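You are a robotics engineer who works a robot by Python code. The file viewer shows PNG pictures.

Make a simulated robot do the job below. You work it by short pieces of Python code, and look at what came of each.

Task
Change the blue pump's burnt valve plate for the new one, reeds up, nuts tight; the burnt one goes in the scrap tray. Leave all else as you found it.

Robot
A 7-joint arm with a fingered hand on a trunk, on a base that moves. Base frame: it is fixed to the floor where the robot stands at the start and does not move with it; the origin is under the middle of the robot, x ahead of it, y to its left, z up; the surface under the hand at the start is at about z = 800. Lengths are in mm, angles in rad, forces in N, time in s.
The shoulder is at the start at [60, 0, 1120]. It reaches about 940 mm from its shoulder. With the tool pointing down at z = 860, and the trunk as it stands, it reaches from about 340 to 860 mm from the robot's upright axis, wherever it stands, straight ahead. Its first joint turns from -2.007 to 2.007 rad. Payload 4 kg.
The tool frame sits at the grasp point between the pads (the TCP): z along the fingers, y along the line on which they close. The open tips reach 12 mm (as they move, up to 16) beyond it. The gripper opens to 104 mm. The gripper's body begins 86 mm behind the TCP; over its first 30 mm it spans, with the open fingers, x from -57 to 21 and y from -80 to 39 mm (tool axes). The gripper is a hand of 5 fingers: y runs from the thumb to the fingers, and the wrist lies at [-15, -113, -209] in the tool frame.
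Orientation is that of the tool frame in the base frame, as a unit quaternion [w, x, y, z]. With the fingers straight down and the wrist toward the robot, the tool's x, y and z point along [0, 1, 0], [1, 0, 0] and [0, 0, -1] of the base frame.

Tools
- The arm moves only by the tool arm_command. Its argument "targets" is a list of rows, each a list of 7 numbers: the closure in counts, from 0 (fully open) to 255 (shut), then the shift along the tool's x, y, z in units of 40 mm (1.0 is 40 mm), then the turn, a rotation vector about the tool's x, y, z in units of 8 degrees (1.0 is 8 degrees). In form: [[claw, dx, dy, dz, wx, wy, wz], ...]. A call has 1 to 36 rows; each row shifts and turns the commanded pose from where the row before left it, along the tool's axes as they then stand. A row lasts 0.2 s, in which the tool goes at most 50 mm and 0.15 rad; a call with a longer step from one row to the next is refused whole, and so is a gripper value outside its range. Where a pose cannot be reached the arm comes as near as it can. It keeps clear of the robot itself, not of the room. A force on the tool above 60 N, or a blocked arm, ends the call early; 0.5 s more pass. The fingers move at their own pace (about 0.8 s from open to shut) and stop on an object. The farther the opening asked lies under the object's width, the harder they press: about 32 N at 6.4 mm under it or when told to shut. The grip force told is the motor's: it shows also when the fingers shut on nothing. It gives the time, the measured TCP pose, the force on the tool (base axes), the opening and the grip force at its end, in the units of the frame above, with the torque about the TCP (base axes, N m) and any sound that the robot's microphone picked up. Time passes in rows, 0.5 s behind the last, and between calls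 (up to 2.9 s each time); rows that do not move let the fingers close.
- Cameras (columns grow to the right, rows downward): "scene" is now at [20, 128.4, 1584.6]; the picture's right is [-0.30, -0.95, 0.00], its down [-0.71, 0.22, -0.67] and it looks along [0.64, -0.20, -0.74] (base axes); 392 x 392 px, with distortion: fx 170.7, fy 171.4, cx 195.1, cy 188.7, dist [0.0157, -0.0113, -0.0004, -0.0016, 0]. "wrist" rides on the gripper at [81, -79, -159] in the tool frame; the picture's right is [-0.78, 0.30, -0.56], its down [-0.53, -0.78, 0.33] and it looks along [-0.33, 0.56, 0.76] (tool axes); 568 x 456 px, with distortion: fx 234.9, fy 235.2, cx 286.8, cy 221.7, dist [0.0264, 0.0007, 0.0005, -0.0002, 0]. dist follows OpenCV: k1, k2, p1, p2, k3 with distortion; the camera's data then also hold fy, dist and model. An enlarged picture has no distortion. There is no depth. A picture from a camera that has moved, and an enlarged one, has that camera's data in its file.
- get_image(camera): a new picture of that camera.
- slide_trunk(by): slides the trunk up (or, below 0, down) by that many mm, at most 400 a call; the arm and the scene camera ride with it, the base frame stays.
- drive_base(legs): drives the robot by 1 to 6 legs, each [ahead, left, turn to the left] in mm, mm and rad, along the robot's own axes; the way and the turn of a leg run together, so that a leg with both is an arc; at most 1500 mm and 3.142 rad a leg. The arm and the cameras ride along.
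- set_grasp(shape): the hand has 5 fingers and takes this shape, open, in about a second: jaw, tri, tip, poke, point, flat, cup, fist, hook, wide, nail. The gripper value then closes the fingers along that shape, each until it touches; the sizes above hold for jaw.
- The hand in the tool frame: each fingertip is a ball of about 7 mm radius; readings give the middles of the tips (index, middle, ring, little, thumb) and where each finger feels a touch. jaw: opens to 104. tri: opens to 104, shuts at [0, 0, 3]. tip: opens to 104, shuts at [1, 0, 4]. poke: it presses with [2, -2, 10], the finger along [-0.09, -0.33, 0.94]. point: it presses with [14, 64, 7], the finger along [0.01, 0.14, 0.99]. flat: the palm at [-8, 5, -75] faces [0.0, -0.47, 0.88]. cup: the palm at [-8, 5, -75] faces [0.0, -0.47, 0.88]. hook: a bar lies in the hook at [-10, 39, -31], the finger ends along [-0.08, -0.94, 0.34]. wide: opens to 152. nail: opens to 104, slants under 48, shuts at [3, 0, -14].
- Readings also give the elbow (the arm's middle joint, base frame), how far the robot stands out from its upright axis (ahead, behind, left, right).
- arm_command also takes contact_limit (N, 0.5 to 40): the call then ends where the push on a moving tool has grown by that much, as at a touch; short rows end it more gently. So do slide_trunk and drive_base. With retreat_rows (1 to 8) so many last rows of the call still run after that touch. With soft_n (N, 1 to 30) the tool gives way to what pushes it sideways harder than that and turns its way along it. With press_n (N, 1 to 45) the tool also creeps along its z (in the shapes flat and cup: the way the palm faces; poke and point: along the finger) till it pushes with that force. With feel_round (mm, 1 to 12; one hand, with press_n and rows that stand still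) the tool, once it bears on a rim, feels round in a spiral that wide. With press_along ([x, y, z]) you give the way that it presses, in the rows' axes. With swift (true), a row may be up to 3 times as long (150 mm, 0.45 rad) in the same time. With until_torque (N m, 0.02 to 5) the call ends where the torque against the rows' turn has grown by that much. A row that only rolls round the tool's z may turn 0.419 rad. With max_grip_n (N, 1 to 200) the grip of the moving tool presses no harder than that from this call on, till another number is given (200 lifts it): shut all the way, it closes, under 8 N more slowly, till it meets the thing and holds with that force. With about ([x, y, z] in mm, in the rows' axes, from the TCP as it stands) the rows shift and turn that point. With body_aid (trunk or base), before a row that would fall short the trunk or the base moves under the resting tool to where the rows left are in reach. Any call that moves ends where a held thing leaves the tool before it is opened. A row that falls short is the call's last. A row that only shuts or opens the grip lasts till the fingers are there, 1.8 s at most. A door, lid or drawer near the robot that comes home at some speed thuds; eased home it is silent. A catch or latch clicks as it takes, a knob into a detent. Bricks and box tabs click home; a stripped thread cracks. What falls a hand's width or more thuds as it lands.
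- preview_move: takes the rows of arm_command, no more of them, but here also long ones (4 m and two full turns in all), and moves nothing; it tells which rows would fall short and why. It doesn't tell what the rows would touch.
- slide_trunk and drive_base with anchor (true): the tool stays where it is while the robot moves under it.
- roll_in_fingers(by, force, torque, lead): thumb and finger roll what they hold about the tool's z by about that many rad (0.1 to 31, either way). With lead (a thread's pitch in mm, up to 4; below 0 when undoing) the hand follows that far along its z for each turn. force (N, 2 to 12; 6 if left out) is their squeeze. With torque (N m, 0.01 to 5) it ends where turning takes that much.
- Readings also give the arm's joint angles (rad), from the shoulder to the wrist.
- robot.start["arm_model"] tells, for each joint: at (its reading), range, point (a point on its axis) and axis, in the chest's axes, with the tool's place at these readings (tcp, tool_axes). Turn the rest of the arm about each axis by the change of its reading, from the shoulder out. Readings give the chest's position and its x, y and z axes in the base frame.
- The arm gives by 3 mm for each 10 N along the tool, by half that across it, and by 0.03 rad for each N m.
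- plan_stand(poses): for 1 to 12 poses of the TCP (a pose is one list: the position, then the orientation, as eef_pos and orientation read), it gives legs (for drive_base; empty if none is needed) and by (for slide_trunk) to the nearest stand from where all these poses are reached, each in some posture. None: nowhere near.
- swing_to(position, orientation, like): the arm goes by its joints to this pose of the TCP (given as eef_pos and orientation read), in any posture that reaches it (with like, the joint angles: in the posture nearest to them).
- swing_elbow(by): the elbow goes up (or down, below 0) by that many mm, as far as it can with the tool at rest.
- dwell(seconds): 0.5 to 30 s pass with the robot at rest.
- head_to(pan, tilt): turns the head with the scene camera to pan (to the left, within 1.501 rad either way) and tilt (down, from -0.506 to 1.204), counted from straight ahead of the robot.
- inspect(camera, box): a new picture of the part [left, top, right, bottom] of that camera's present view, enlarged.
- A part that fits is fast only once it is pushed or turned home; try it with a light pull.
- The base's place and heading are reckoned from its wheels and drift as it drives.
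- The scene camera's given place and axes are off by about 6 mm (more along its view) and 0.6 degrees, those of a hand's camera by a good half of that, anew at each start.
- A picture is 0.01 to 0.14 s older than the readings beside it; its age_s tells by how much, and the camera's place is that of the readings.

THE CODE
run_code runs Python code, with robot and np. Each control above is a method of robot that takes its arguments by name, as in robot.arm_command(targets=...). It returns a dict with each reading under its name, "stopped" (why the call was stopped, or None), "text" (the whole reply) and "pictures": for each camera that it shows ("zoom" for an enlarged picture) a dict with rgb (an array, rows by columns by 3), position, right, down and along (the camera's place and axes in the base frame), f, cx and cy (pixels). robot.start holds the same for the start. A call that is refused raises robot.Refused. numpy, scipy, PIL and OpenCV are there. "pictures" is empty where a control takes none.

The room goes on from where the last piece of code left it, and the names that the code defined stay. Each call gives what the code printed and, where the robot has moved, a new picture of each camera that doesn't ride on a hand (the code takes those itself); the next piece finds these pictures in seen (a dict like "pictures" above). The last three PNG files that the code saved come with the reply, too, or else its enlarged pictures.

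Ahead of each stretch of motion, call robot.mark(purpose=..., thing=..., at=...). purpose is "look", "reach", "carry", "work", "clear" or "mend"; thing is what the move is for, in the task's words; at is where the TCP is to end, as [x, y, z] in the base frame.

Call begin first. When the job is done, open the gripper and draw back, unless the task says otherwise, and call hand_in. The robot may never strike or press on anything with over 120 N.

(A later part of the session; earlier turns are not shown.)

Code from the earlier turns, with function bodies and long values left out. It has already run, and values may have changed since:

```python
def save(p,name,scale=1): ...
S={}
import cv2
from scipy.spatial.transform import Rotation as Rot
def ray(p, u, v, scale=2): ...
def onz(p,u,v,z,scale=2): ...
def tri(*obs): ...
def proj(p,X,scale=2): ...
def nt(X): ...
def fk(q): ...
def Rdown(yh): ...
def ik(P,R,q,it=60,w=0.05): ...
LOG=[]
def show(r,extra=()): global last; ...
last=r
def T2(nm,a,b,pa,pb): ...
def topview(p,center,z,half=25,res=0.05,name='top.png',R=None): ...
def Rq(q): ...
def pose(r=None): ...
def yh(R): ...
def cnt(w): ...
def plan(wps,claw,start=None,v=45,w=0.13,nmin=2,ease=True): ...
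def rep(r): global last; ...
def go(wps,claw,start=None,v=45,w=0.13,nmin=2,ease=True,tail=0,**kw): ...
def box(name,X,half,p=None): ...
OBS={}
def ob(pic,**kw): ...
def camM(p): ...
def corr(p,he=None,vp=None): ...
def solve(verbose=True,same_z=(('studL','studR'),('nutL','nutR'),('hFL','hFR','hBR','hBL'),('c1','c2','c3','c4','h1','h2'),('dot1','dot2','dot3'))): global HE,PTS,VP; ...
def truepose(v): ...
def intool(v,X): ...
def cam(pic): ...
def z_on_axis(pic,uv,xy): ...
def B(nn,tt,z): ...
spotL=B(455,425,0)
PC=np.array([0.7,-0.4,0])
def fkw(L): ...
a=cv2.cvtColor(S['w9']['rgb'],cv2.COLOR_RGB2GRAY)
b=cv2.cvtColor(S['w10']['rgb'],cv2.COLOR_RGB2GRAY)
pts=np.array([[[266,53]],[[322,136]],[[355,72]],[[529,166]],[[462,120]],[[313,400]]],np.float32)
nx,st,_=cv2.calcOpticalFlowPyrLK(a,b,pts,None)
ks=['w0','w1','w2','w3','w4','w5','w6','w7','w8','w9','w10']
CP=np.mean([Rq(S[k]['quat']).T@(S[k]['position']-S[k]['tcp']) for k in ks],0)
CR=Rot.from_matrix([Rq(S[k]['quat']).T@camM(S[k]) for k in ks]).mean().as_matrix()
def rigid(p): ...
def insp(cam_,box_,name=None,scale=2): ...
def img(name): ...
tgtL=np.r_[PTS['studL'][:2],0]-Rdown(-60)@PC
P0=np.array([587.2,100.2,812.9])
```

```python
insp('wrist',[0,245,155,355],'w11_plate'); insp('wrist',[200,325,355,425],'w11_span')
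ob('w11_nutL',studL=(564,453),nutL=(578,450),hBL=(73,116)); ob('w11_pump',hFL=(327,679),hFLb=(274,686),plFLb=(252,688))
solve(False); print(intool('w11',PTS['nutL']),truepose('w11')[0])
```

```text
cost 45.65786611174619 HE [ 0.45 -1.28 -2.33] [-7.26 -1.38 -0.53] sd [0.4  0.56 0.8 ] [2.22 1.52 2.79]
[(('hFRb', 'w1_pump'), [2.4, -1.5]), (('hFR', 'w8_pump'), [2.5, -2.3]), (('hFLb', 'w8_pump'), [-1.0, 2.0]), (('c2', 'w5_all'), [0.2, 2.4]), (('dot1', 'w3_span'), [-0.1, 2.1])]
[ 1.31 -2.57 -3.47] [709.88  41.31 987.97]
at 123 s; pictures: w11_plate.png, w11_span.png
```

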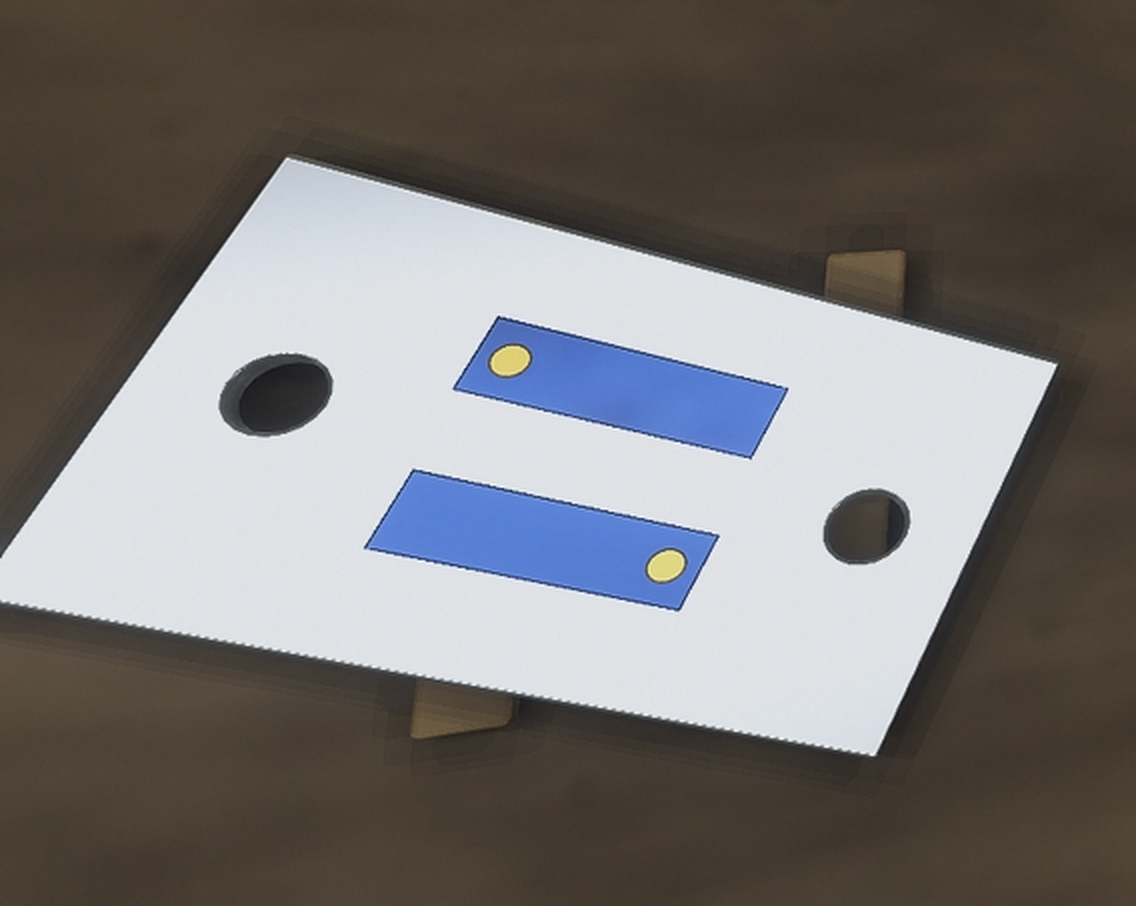

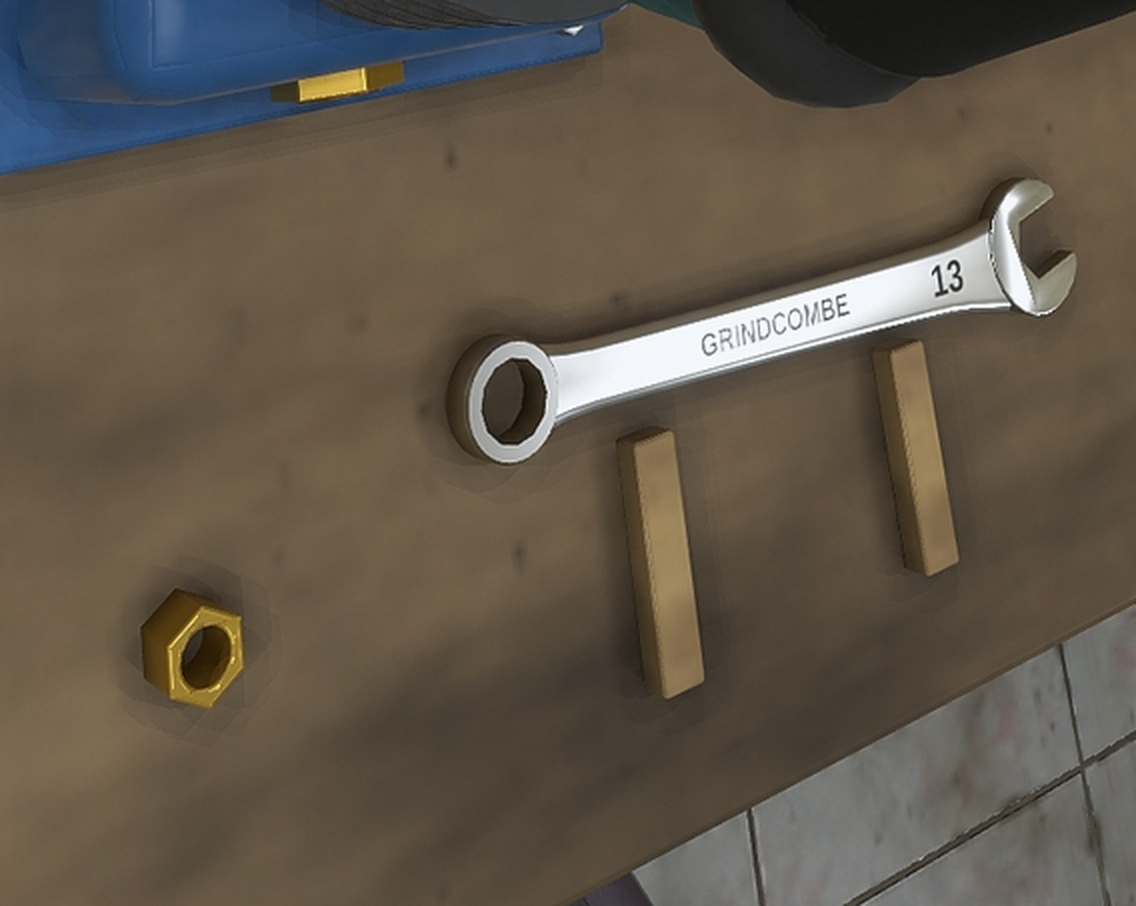

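```python
ob('w11_plate',h1=(276,394),h2=(866,526),c2=(288,156),c3=(1058,364),c4=(876,756),riv=(666,566),riv2=(510,360))
ob('w11_span',ring=(513,401),s1a=(668,698),s1b=(636,446),s2a=(928,576),s2b=(889,353),dot1=(519,553),nR=(206,657))
ob('w10_nut',nR=(585,438))
robot.mark(purpose='work',thing='left nut',at=[709.3,43.5,996])
r=robot.arm_command(targets=[[cnt(19),0,-2.1/40,-0.7/40,0,0,0]]); rep(r)
r=robot.roll_in_fingers(by=-25,force=10,lead=-1.25); rep(r)
img('w12'); P,R=pose(); box('w12_nut',P+R@[0,0,4],40)
```

```text
t 123.9 stop None P [708.3  44.6 990. ] yh -60.09 zax [   -3.     3. -1000.] F [-0.3, -0.1, -0.2] T [-0.01, -0.03, -0.01] w 20.7 g 0.0 {"joints allow a turn about the tool's z of": [1.92, -1.222]}
   tips [[-0.1, 14.7, 3.0], [-8.6, -4.1, -47.9], [-24.7, -7.1, -56.3], [-36.9, -8.2, -61.9], [0.1, -16.3, 1.6]] q [0.443, 0.656, 0.525, 1.616, 1.963, -0.922, -1.4] chest [104.7, 167.9, 1119.2]
t 188.2 stop None P [710.7  45.1 994.9] yh -9.98 zax [    4.     8. -1000.] F [0.3, -0.8, -0.7] T [-0.02, -0.02, 0.0] w 25.7 g 0.0 {'mean force': [-0.21, 0.16, -0.41], 'fingers rolled': -9.25, 'strokes': 6}
   tips [[0.4, 18.8, 3.5], [-7.8, -2.6, -47.1], [-24.6, -6.9, -55.2], [-35.9, -9.0, -62.4], [0.1, -19.3, 2.3]] q [0.918, 0.714, 0.904, 1.724, 1.977, -0.469, -2.349] chest [104.5, 167.5, 1119.2]
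at 188 s; pictures: scene, w12.png, w12_nut.png
```

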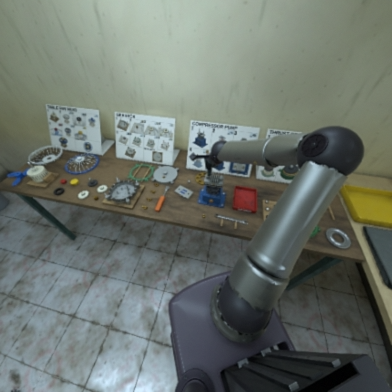

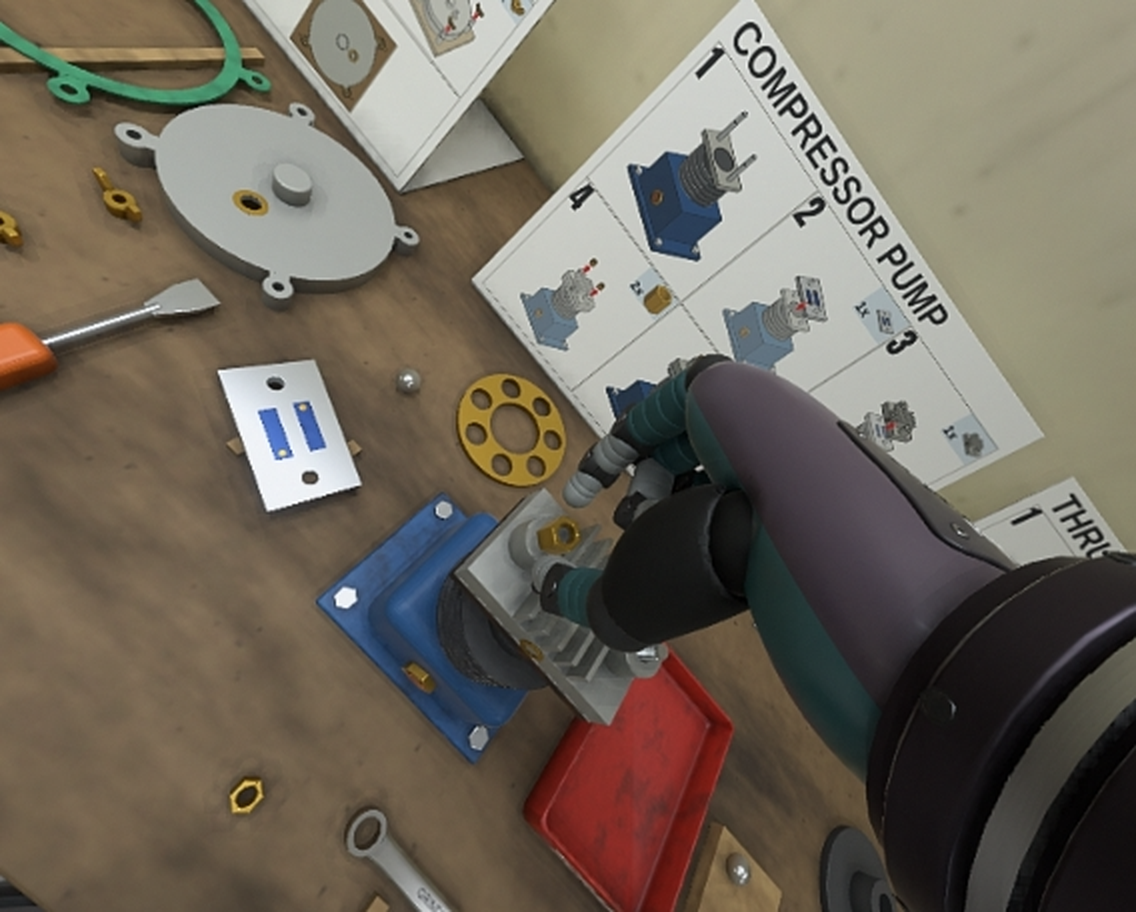

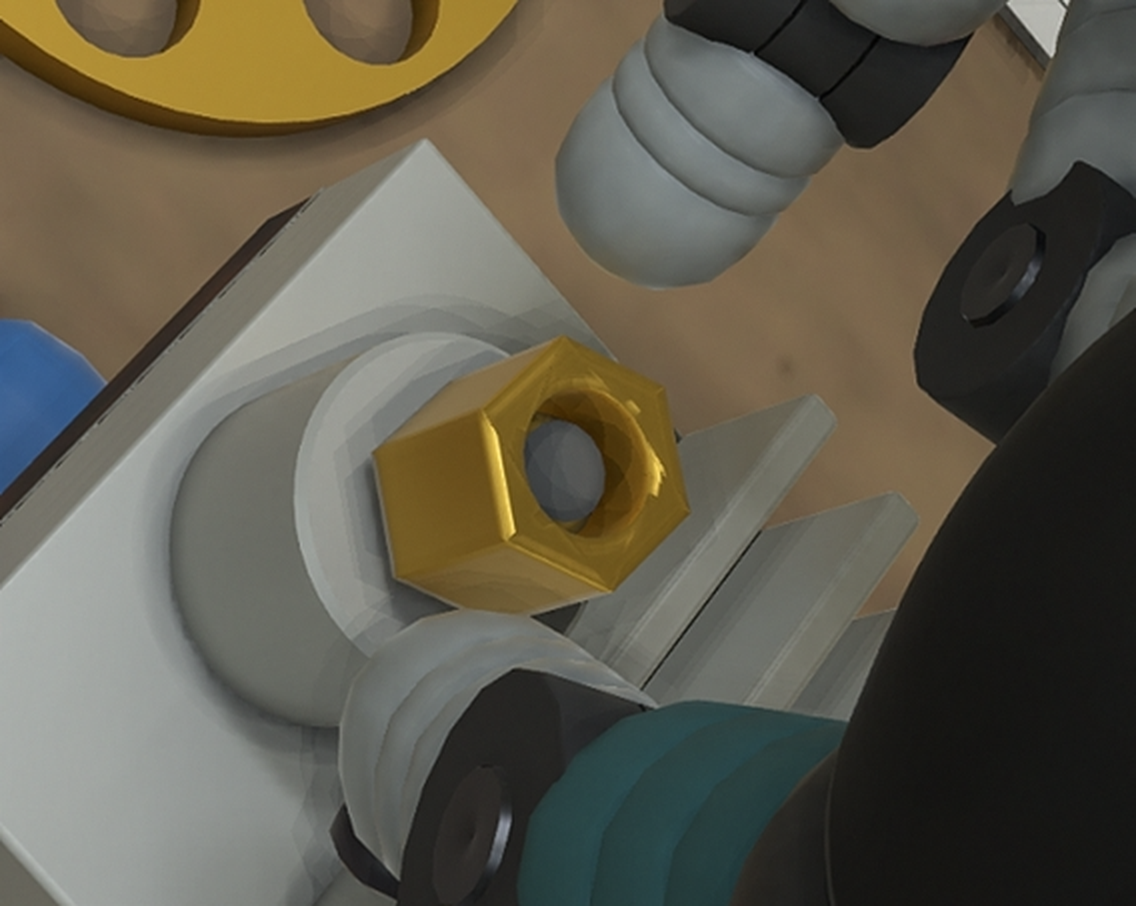

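```python
insp('wrist',[100,165,200,270],'w12_plate'); insp('wrist',[150,235,345,390],'w12_pump')
ob('w12_nut',hBL=(427,139),studL=(559,470))
```

```text
at 188 s; pictures: w12_plate.png, w12_pump.png
```

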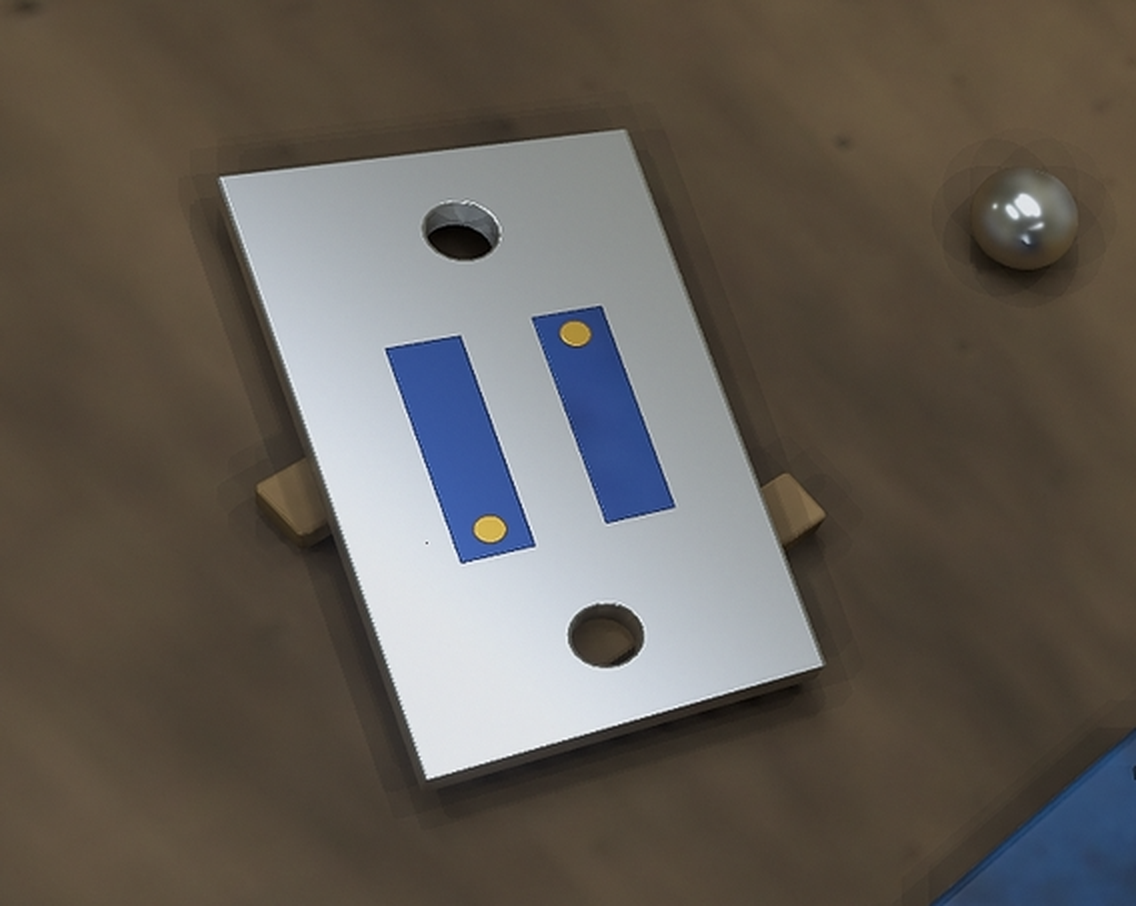

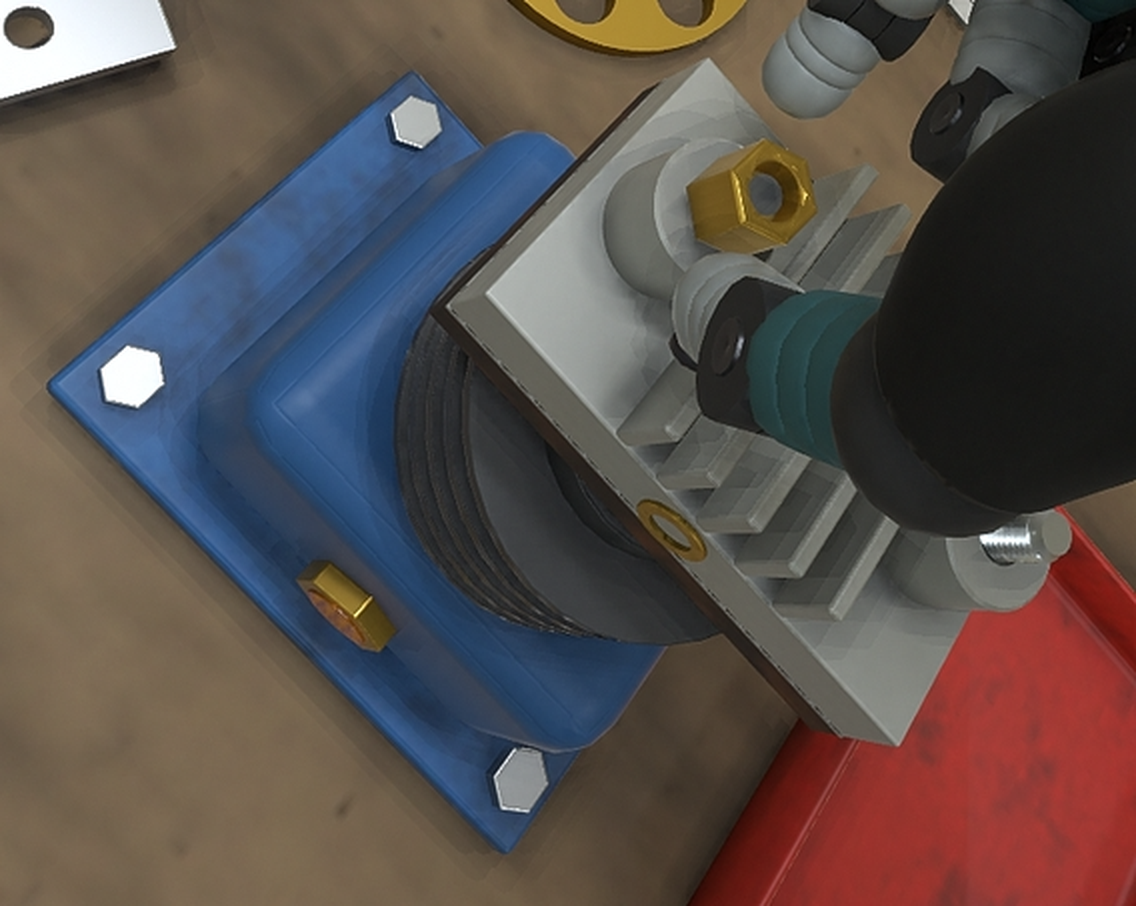

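```python
ob('w12_plate',h1=(462,230),h2=(606,635),c1=(220,178),c2=(626,129),c3=(824,664),c4=(426,780),riv=(490,528),riv2=(575,333))
ob('w12_pump',hFL=(487,294),hFR=(897,746),hFLb=(446,304),studR=(1057,535),boltFR=(522,780))
solve(False); z,e=z_on_axis('w12_nut',(591,463),PTS['studL']); print(z,e,intool('w12',np.r_[PTS['studL'][:2],z]),truepose('w12')[0]); print(PTS['studL'],PTS['studR'],PTS['nR'])
```

```text
cost 56.2136028895193 HE [ 0.58 -1.12 -2.17] [-6.7  -2.02 -1.47] sd [0.39 0.53 0.8 ] [2.09 1.5  2.66]
[(('hFRb', 'w1_pump'), [2.2, -1.5]), (('hFR', 'w8_pump'), [2.9, -2.2]), (('hFLb', 'w11_pump'), [2.2, -0.6]), (('c2', 'w5_all'), [0.3, 2.2])]
993.3430158863853 0.18470511352395583 [-0.27 -1.4   1.01] [711.13  44.26 994.35]
[709.7   44.25 990.13] [675.94 -14.9  990.07] [586.43 100.7  813.3 ]
at 188 s; pictures: none, as the robot has not moved
```

```python
r=robot.arm_command(targets=[[cnt(22),-1.2/40,-0.8/40,4.3/40,0,0,0]]); rep(r)
r=robot.roll_in_fingers(by=-15,force=8,lead=-1.25); rep(r)
img('w13'); P,R=pose(); box('w13_nut',P+R@[0,0,4],40)
```

```text
t 188.8 stop None P [708.3  43.5 989.9] yh -9.98 zax [    4.     8. -1000.] F [-0.2, -0.4, 0.2] T [-0.03, -0.03, 0.04] w 25.7 g 0.0 {"joints allow a turn about the tool's z of": [2.793, -0.349]}
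   tips [[0.4, 18.8, 3.5], [-8.2, -3.2, -46.4], [-24.6, -6.9, -55.2], [-35.9, -9.0, -62.4], [0.1, -19.3, 2.3]] q [0.915, 0.717, 0.894, 1.73, 1.965, -0.457, -2.339] chest [104.5, 167.5, 1119.2]
t 261.3 stop None P [709.6  42.8 992.7] yh -9.57 zax [   10.     1. -1000.] F [-0.7, 0.8, 0.0] T [0.0, 0.0, 0.03] w 20.8 g 0.2 {'mean force': [-0.09, 0.03, -0.46], 'fingers rolled': -9.425, 'strokes': 7}
   tips [[0.1, 18.6, 3.6], [-8.4, -4.0, -47.4], [-25.0, -7.5, -56.3], [-35.5, -7.8, -61.7], [-0.5, -17.9, 3.2]] q [0.925, 0.716, 0.909, 1.733, 1.953, -0.461, -2.337] chest [104.4, 167.5, 1119.2]
at 261 s; pictures: scene, w13.png, w13_nut.png
```

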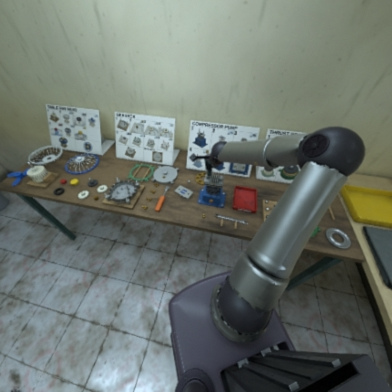

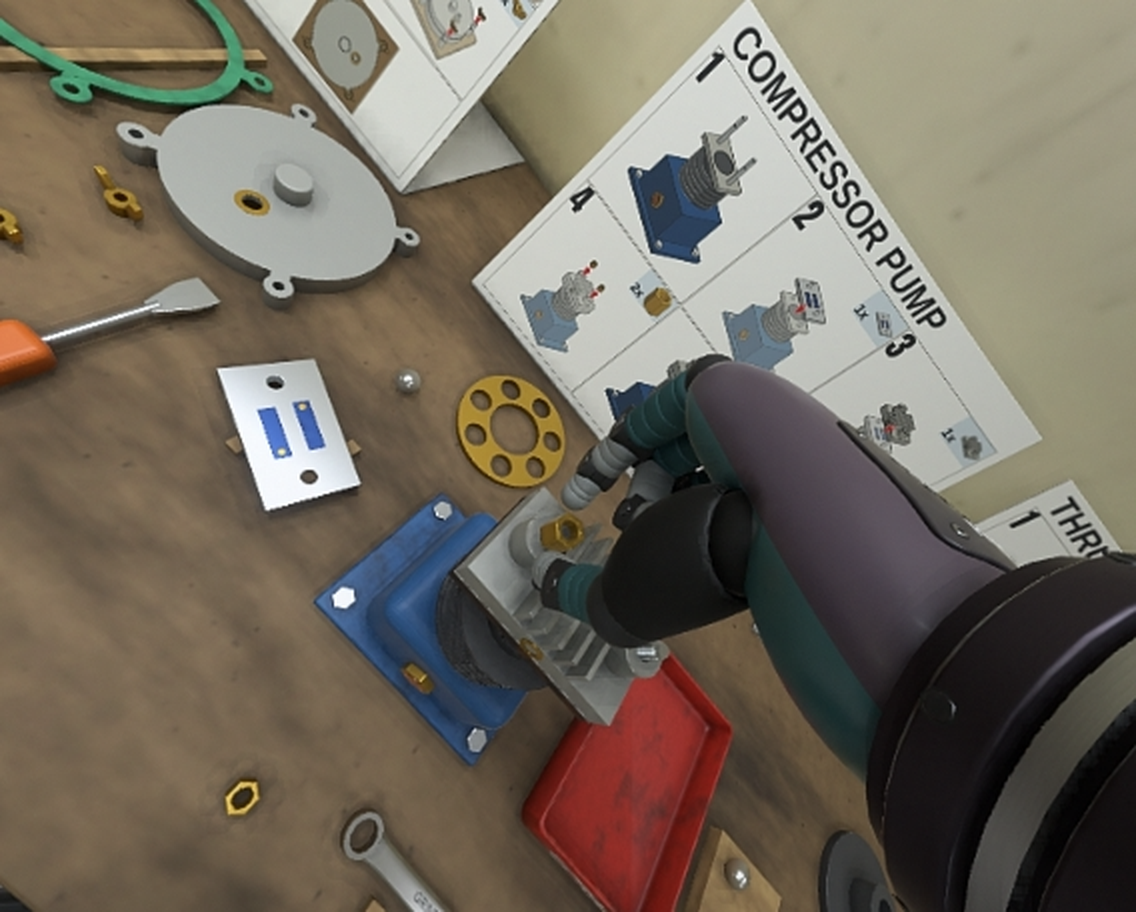

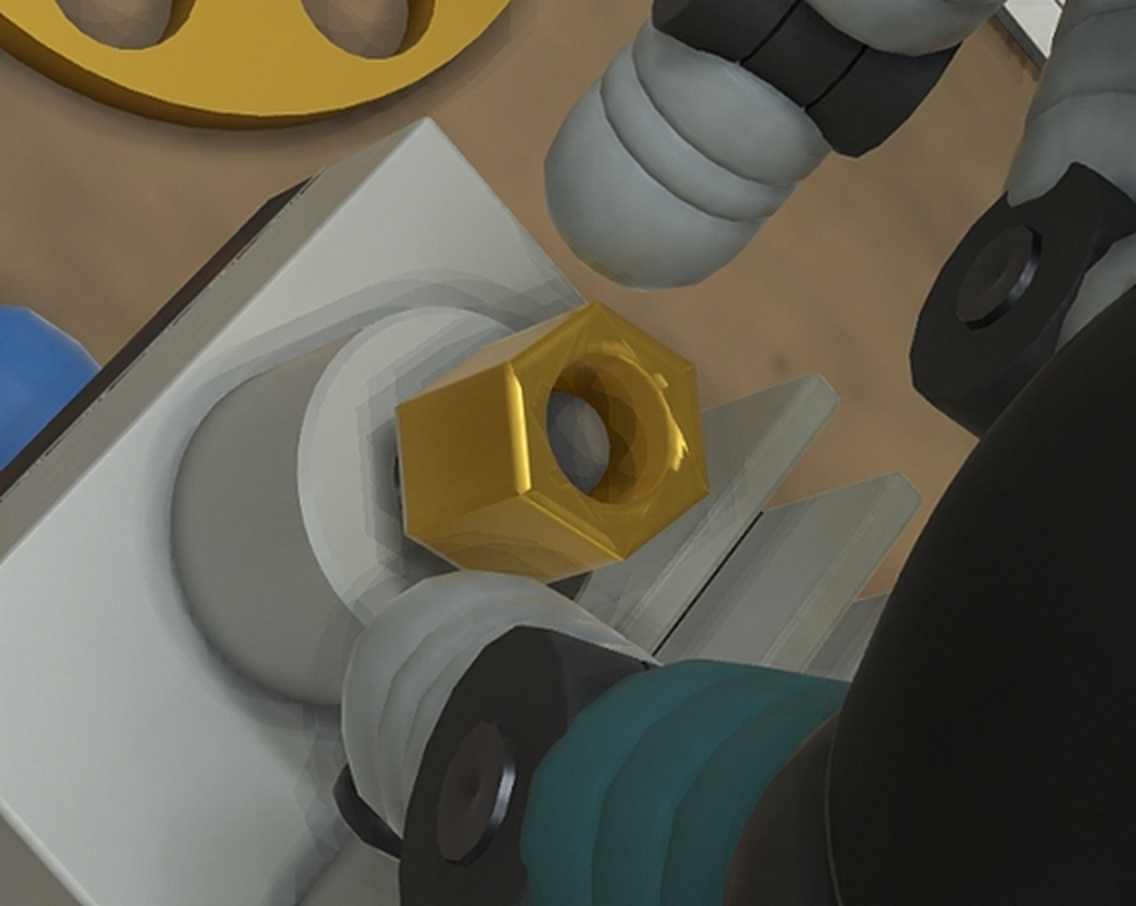

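```python
r=robot.roll_in_fingers(by=-6,force=8,lead=-1.25); rep(r)
img('w14'); P,R=pose(); box('w14_nut',P+R@[0,0,4],40)
```

```text
t 277.1 stop it has come off its thread and is still held P [712.   42.2 999.3] yh -9.49 zax [    6.     2. -1000.] F [-0.6, 0.7, 0.5] T [-0.01, 0.0, -0.01] w 3.9 g 7.7 {'touch': [[1.3, 4.9, 4.8], None, None, None, [0.3, -7.9, 3.0]], 'fingers rolled': -2.094, 'strokes': 2}
   tips [[0.9, 8.8, 5.2], [-7.5, -2.4, -59.8], [-24.9, -4.0, -65.7], [-37.2, -4.5, -71.0], [0.0, -13.6, 2.7]] q [0.939, 0.721, 0.937, 1.723, 1.965, -0.485, -2.36] chest [104.5, 167.5, 1119.2]
at 277 s; pictures: scene, w14.png, w14_nut.png
```

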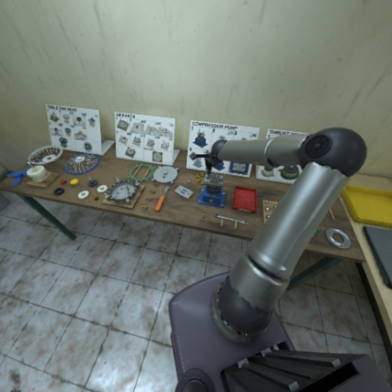

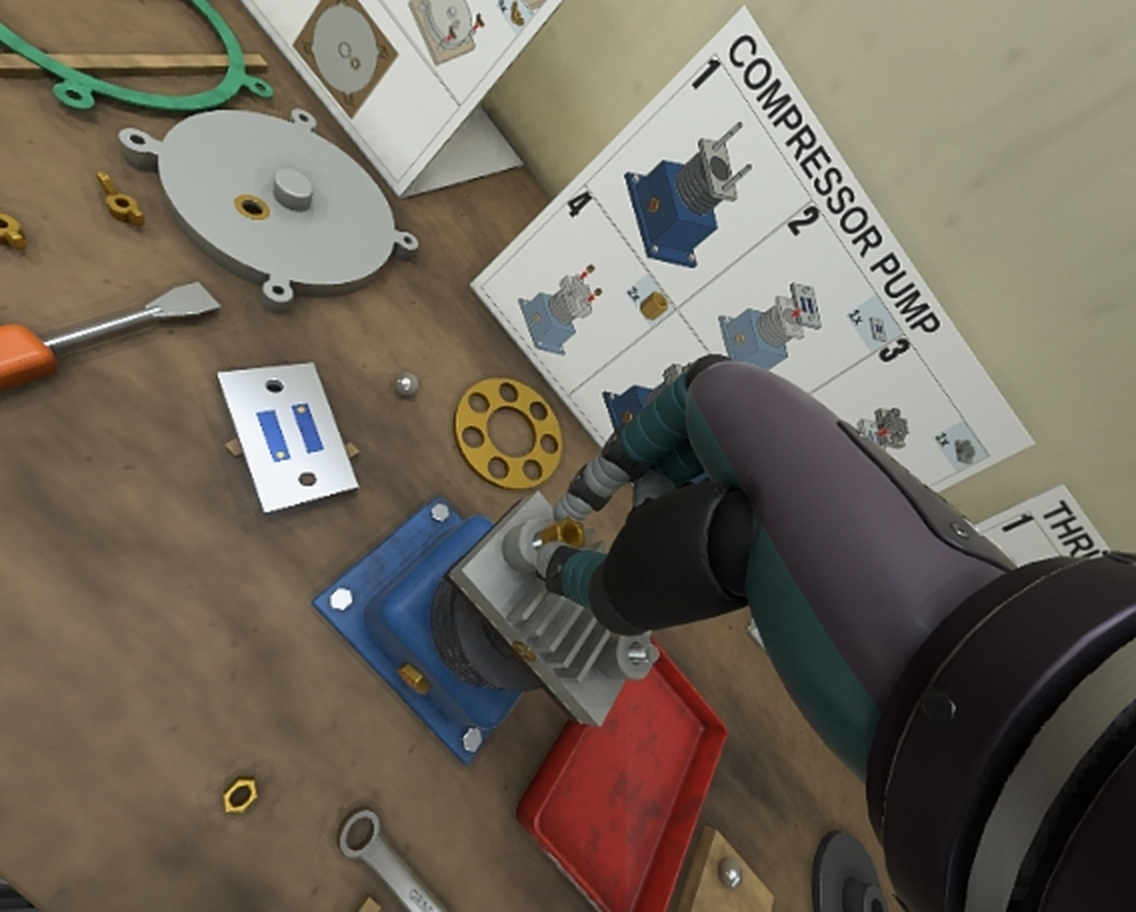

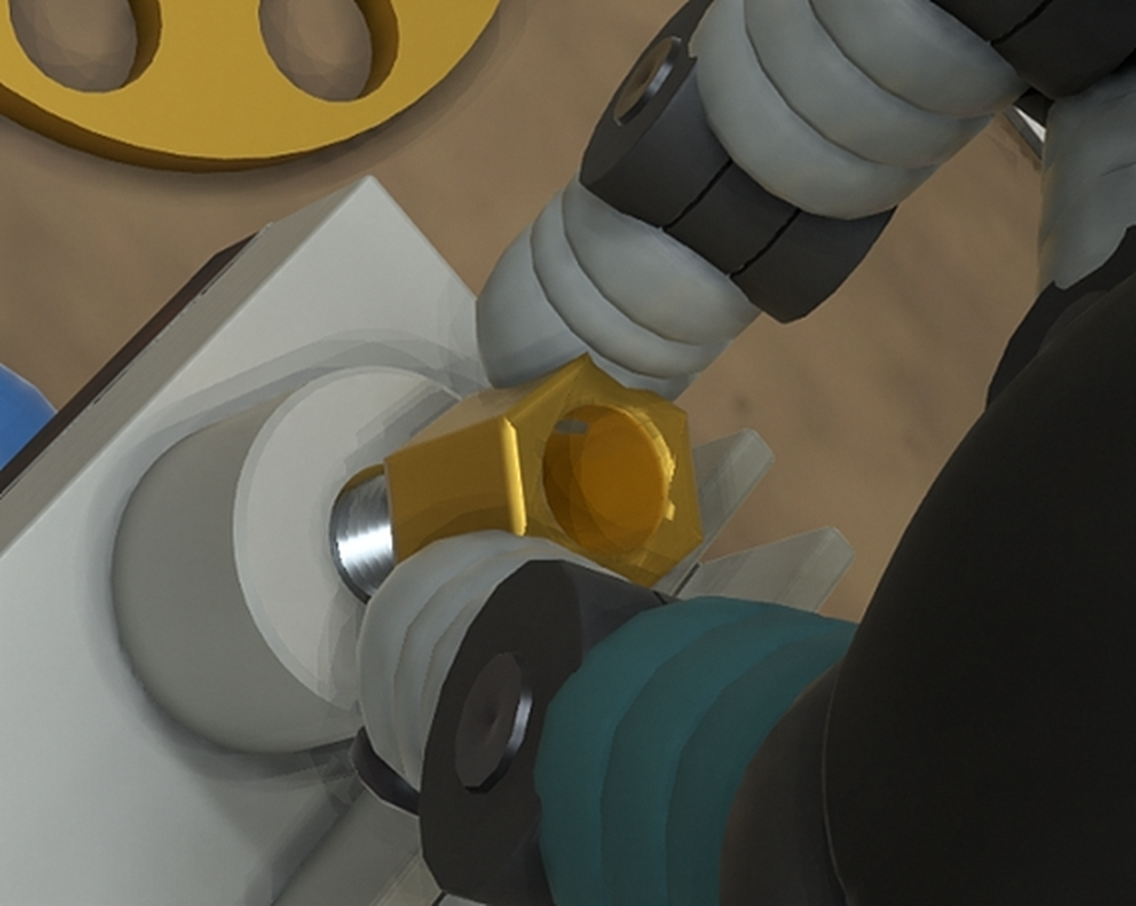

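```python
P,R=pose(); P=S['w14']['tcp']
robot.mark(purpose='carry',thing='left nut',at=list(spotL+[0,0,812]))
wps=[(P+[0,0,8],Rdown(-9.5)),(P+[-3,2,20],Rdown(-9.5)),(B(490,415,1000),Rdown(-6)),(spotL+[0,0,900],Rdown(-2)),(spotL+[0,0,820],Rdown(0))]
rows=plan(wps,255,start=(P,R),v=36); print(np.array(rows)[:4])
a=np.array(rows[0]); h=a.copy(); h[1:]*=0.35; h2=a.copy(); h2[1:]*=0.65; rows=[h.tolist(),h2.tolist()]+rows[1:]
print(robot.preview_move(targets=rows)['text'])
```

```text
[[255.     0.    -0.    -0.25   0.04  -0.02   0.  ]
 [255.     0.13  -0.26  -0.23  -0.     0.    -0.01]
 [255.     0.41  -0.72   0.1   -0.     0.    -0.12]
 [255.     0.5   -0.8    0.18   0.    -0.    -0.18]]
every row is in reach
fingertips at the last pose, as now bent (base frame): [[617.0, 136.0, 814.0], [606.0, 127.0, 878.0], [604.0, 110.0, 885.0], [603.0, 98.0, 890.0], [594.0, 135.0, 816.0]]
at 277 s; pictures: scene
```

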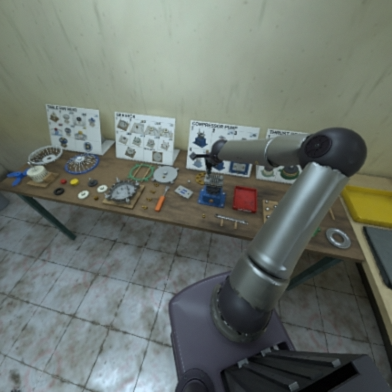

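```python
r=robot.arm_command(targets=rows,max_grip_n=8); rep(r)
r=robot.arm_command(targets=[[255,0,0,2.2/40,0,0,0]]*6,contact_limit=2.0,max_grip_n=8); rep(r)
img('w15'); P,R=pose(); box('w15_nut',P+R@[0,0,4],40)
```

```text
t 280.3 stop None P [607.3 135.  819.2] yh 0.00 zax [    3.     0. -1000.] F [-0.7, 0.2, -1.1] T [0.0, 0.01, 0.0] w 6.5 g 8.3 {'touch': [[1.2, 5.8, 4.6], None, None, None, [-0.1, -8.1, 3.0]], "joints allow a turn about the tool's z of": [6.109, -3.665]}
   tips [[1.2, 9.1, 4.0], [-7.5, -2.4, -59.8], [-24.9, -4.0, -65.7], [-37.2, -4.5, -71.0], [0.0, -13.6, 2.7]] q [0.853, 1.04, 0.813, 2.108, 0.653, -0.572, -1.262] chest [103.2, 166.6, 1120.8]
t 282.0 stop stopped in row 6: the force on the tool changed by as much as was asked; the commanded pose now lies on the row's line, as far along as the tool got P [607.6 136.2 812.9] yh 0.00 zax [    3.     0. -1000.] F [0.5, -0.1, 0.0] T [-0.04, 0.01, 0.01] w 7.1 g 8.1 {'touch': [[0.5, 5.4, 4.0], None, None, None, [0.0, -8.6, 3.5]], "joints allow a turn about the tool's z of": [6.109, -3.665], 'stopped in row 6': "the force on the tool changed by as much as was asked; the commanded pose now lies on the row's line, as far along as the tool got"}
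   tips [[1.2, 9.1, 4.0], [-7.5, -2.4, -59.8], [-24.9, -4.0, -65.7], [-37.2, -4.5, -71.0], [0.0, -13.6, 2.7]] q [0.848, 1.063, 0.805, 2.1, 0.632, -0.583, -1.251] chest [103.2, 166.5, 1120.7]
at 282 s; pictures: scene, w15.png, w15_nut.png
```

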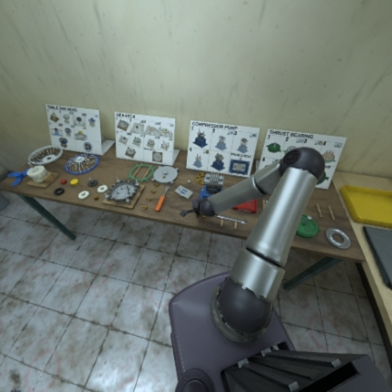

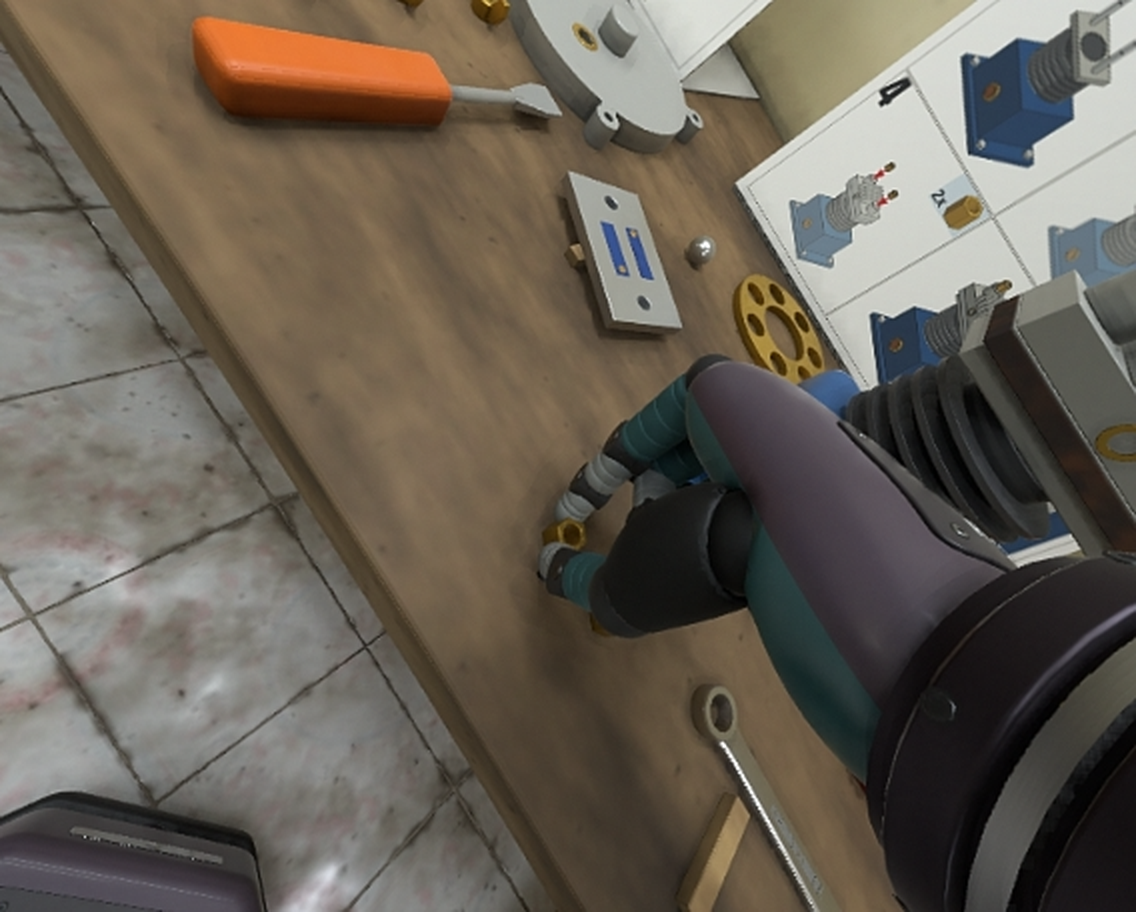

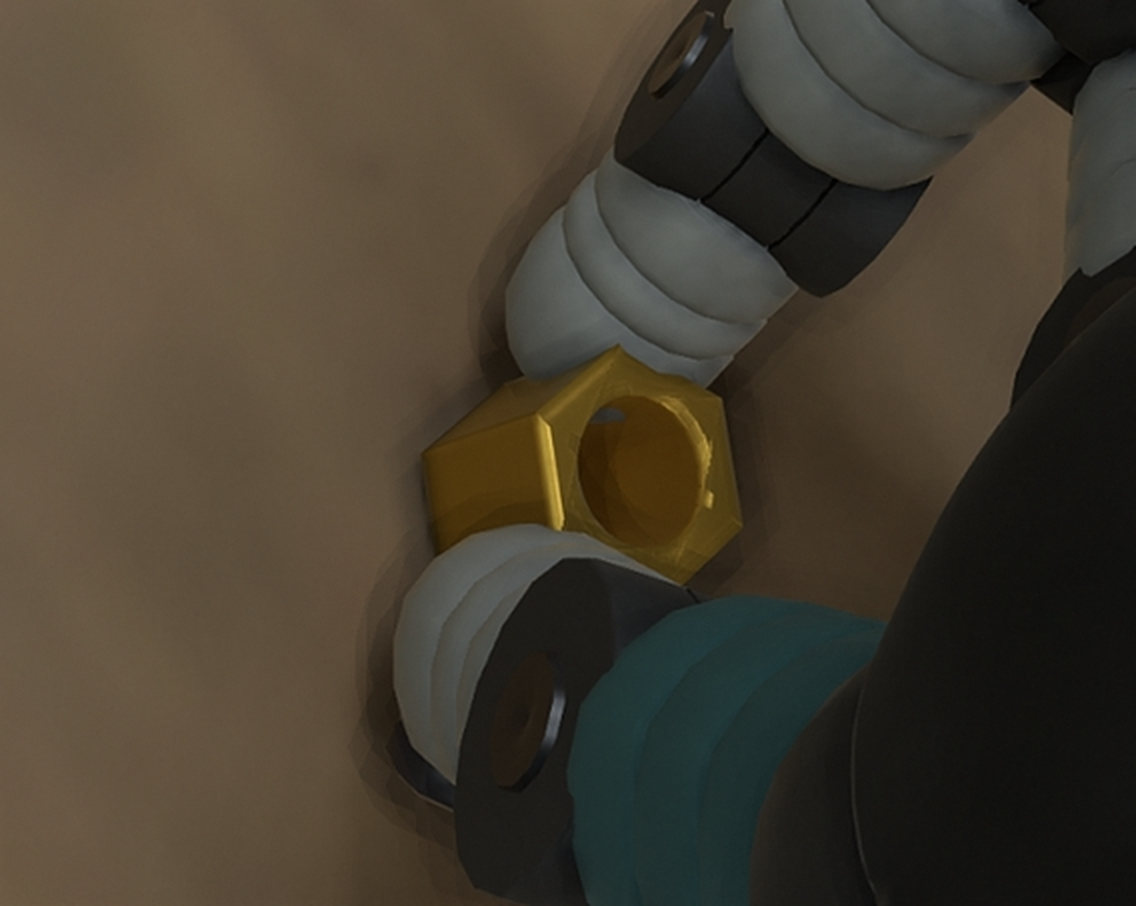

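```python
P,R=pose(); P=S['w15']['tcp']
robot.mark(purpose='clear',thing='left nut',at=list(P+[0,0,22]))
r=robot.arm_command(targets=[[255,0,0,0.8/40,0,0,0],[cnt(26),0,0,0,0,0,0]],max_grip_n=8); rep(r)
img('w16'); box('w16_nut',P+R@[0,0,4],40)
PCEN=(PTS['studL']+PTS['studR'])/2; d=PTS['studL']-PTS['studR']; YP=np.degrees(np.arctan2(d[1],d[0]))-90; print(PCEN,YP,np.linalg.norm(d))
C=np.r_[PCEN[:2],0]; P0=P-[0,0,0.8]
wps=[(P0+[0,0,22],Rdown(0)),(P0+[3,-4,115],Rdown(-10)),(B(500,400,995),Rdown(-22)),(C+[0,0,1012],Rdown(YP))]
rows=plan(wps,cnt(26),start=(P0,Rdown(0)),v=40); print(robot.preview_move(targets=rows)['text'])
robot.mark(purpose='reach',thing='pump head',at=list(C+[0,0,958]))
r=robot.arm_command(targets=rows); rep(r)
r=robot.set_grasp(shape='tri'); rep(r)
img('w17'); box('w17_pump',C+[0,0,965],100)
```

```text
t 284.0 stop None P [608.7 135.3 812.2] yh 0.00 zax [    3.     0. -1000.] F [-0.2, 0.3, -0.8] T [0.0, -0.01, 0.02] w 21.3 g 1.1 {"joints allow a turn about the tool's z of": [6.109, -3.665]}
   tips [[1.2, 13.6, 3.2], [-7.8, -4.0, -54.2], [-24.2, -7.6, -60.4], [-35.5, -6.2, -66.4], [0.9, -14.0, 1.8]] q [0.848, 1.065, 0.803, 2.098, 0.628, -0.581, -1.253] chest [103.2, 166.5, 1120.8]
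[692.82  14.68 990.1 ] -29.71818230636709 68.10390820113376
every row is in reach
fingertips at the last pose, as now bent (base frame): [[706.0, 9.0, 1008.0], [685.0, 10.0, 1065.0], [674.0, -3.0, 1072.0], [669.0, -13.0, 1078.0], [681.0, 23.0, 1009.0]]
t 286.4 stop None P [ 692.5   15.5 1012.3] yh -29.74 zax [    3.    -1. -1000.] F [-0.1, 0.0, -0.5] T [0.0, -0.02, 0.01] w 27.1 g 0.0 {"joints allow a turn about the tool's z of": [2.443, -0.698]}
   tips [[1.2, 19.8, 4.5], [-8.9, -3.8, -47.1], [-25.6, -7.1, -55.5], [-37.2, -8.1, -62.3], [0.2, -20.2, 2.5]] q [0.867, 0.611, 0.824, 1.752, 1.899, -0.6, -1.95] chest [103.3, 166.5, 1120.7]
t 287.3 stop None P [ 692.6   15.7 1012.5] yh -29.74 zax [    5.    -1. -1000.] F [-0.3, 0.1, -0.2] T [-0.01, 0.01, -0.01] w 94.8 g 0.1 {}
   tips [[7.7, 55.8, 3.2], [-8.8, 52.2, 4.3], [-25.6, -7.1, -55.5], [-37.2, -8.1, -62.3], [-0.5, -59.3, 1.9]] q [0.866, 0.609, 0.824, 1.754, 1.894, -0.599, -1.944] chest [103.2, 166.6, 1120.7]
at 287 s; pictures: scene, w16_nut.png, w17.png, w17_pump.png
```

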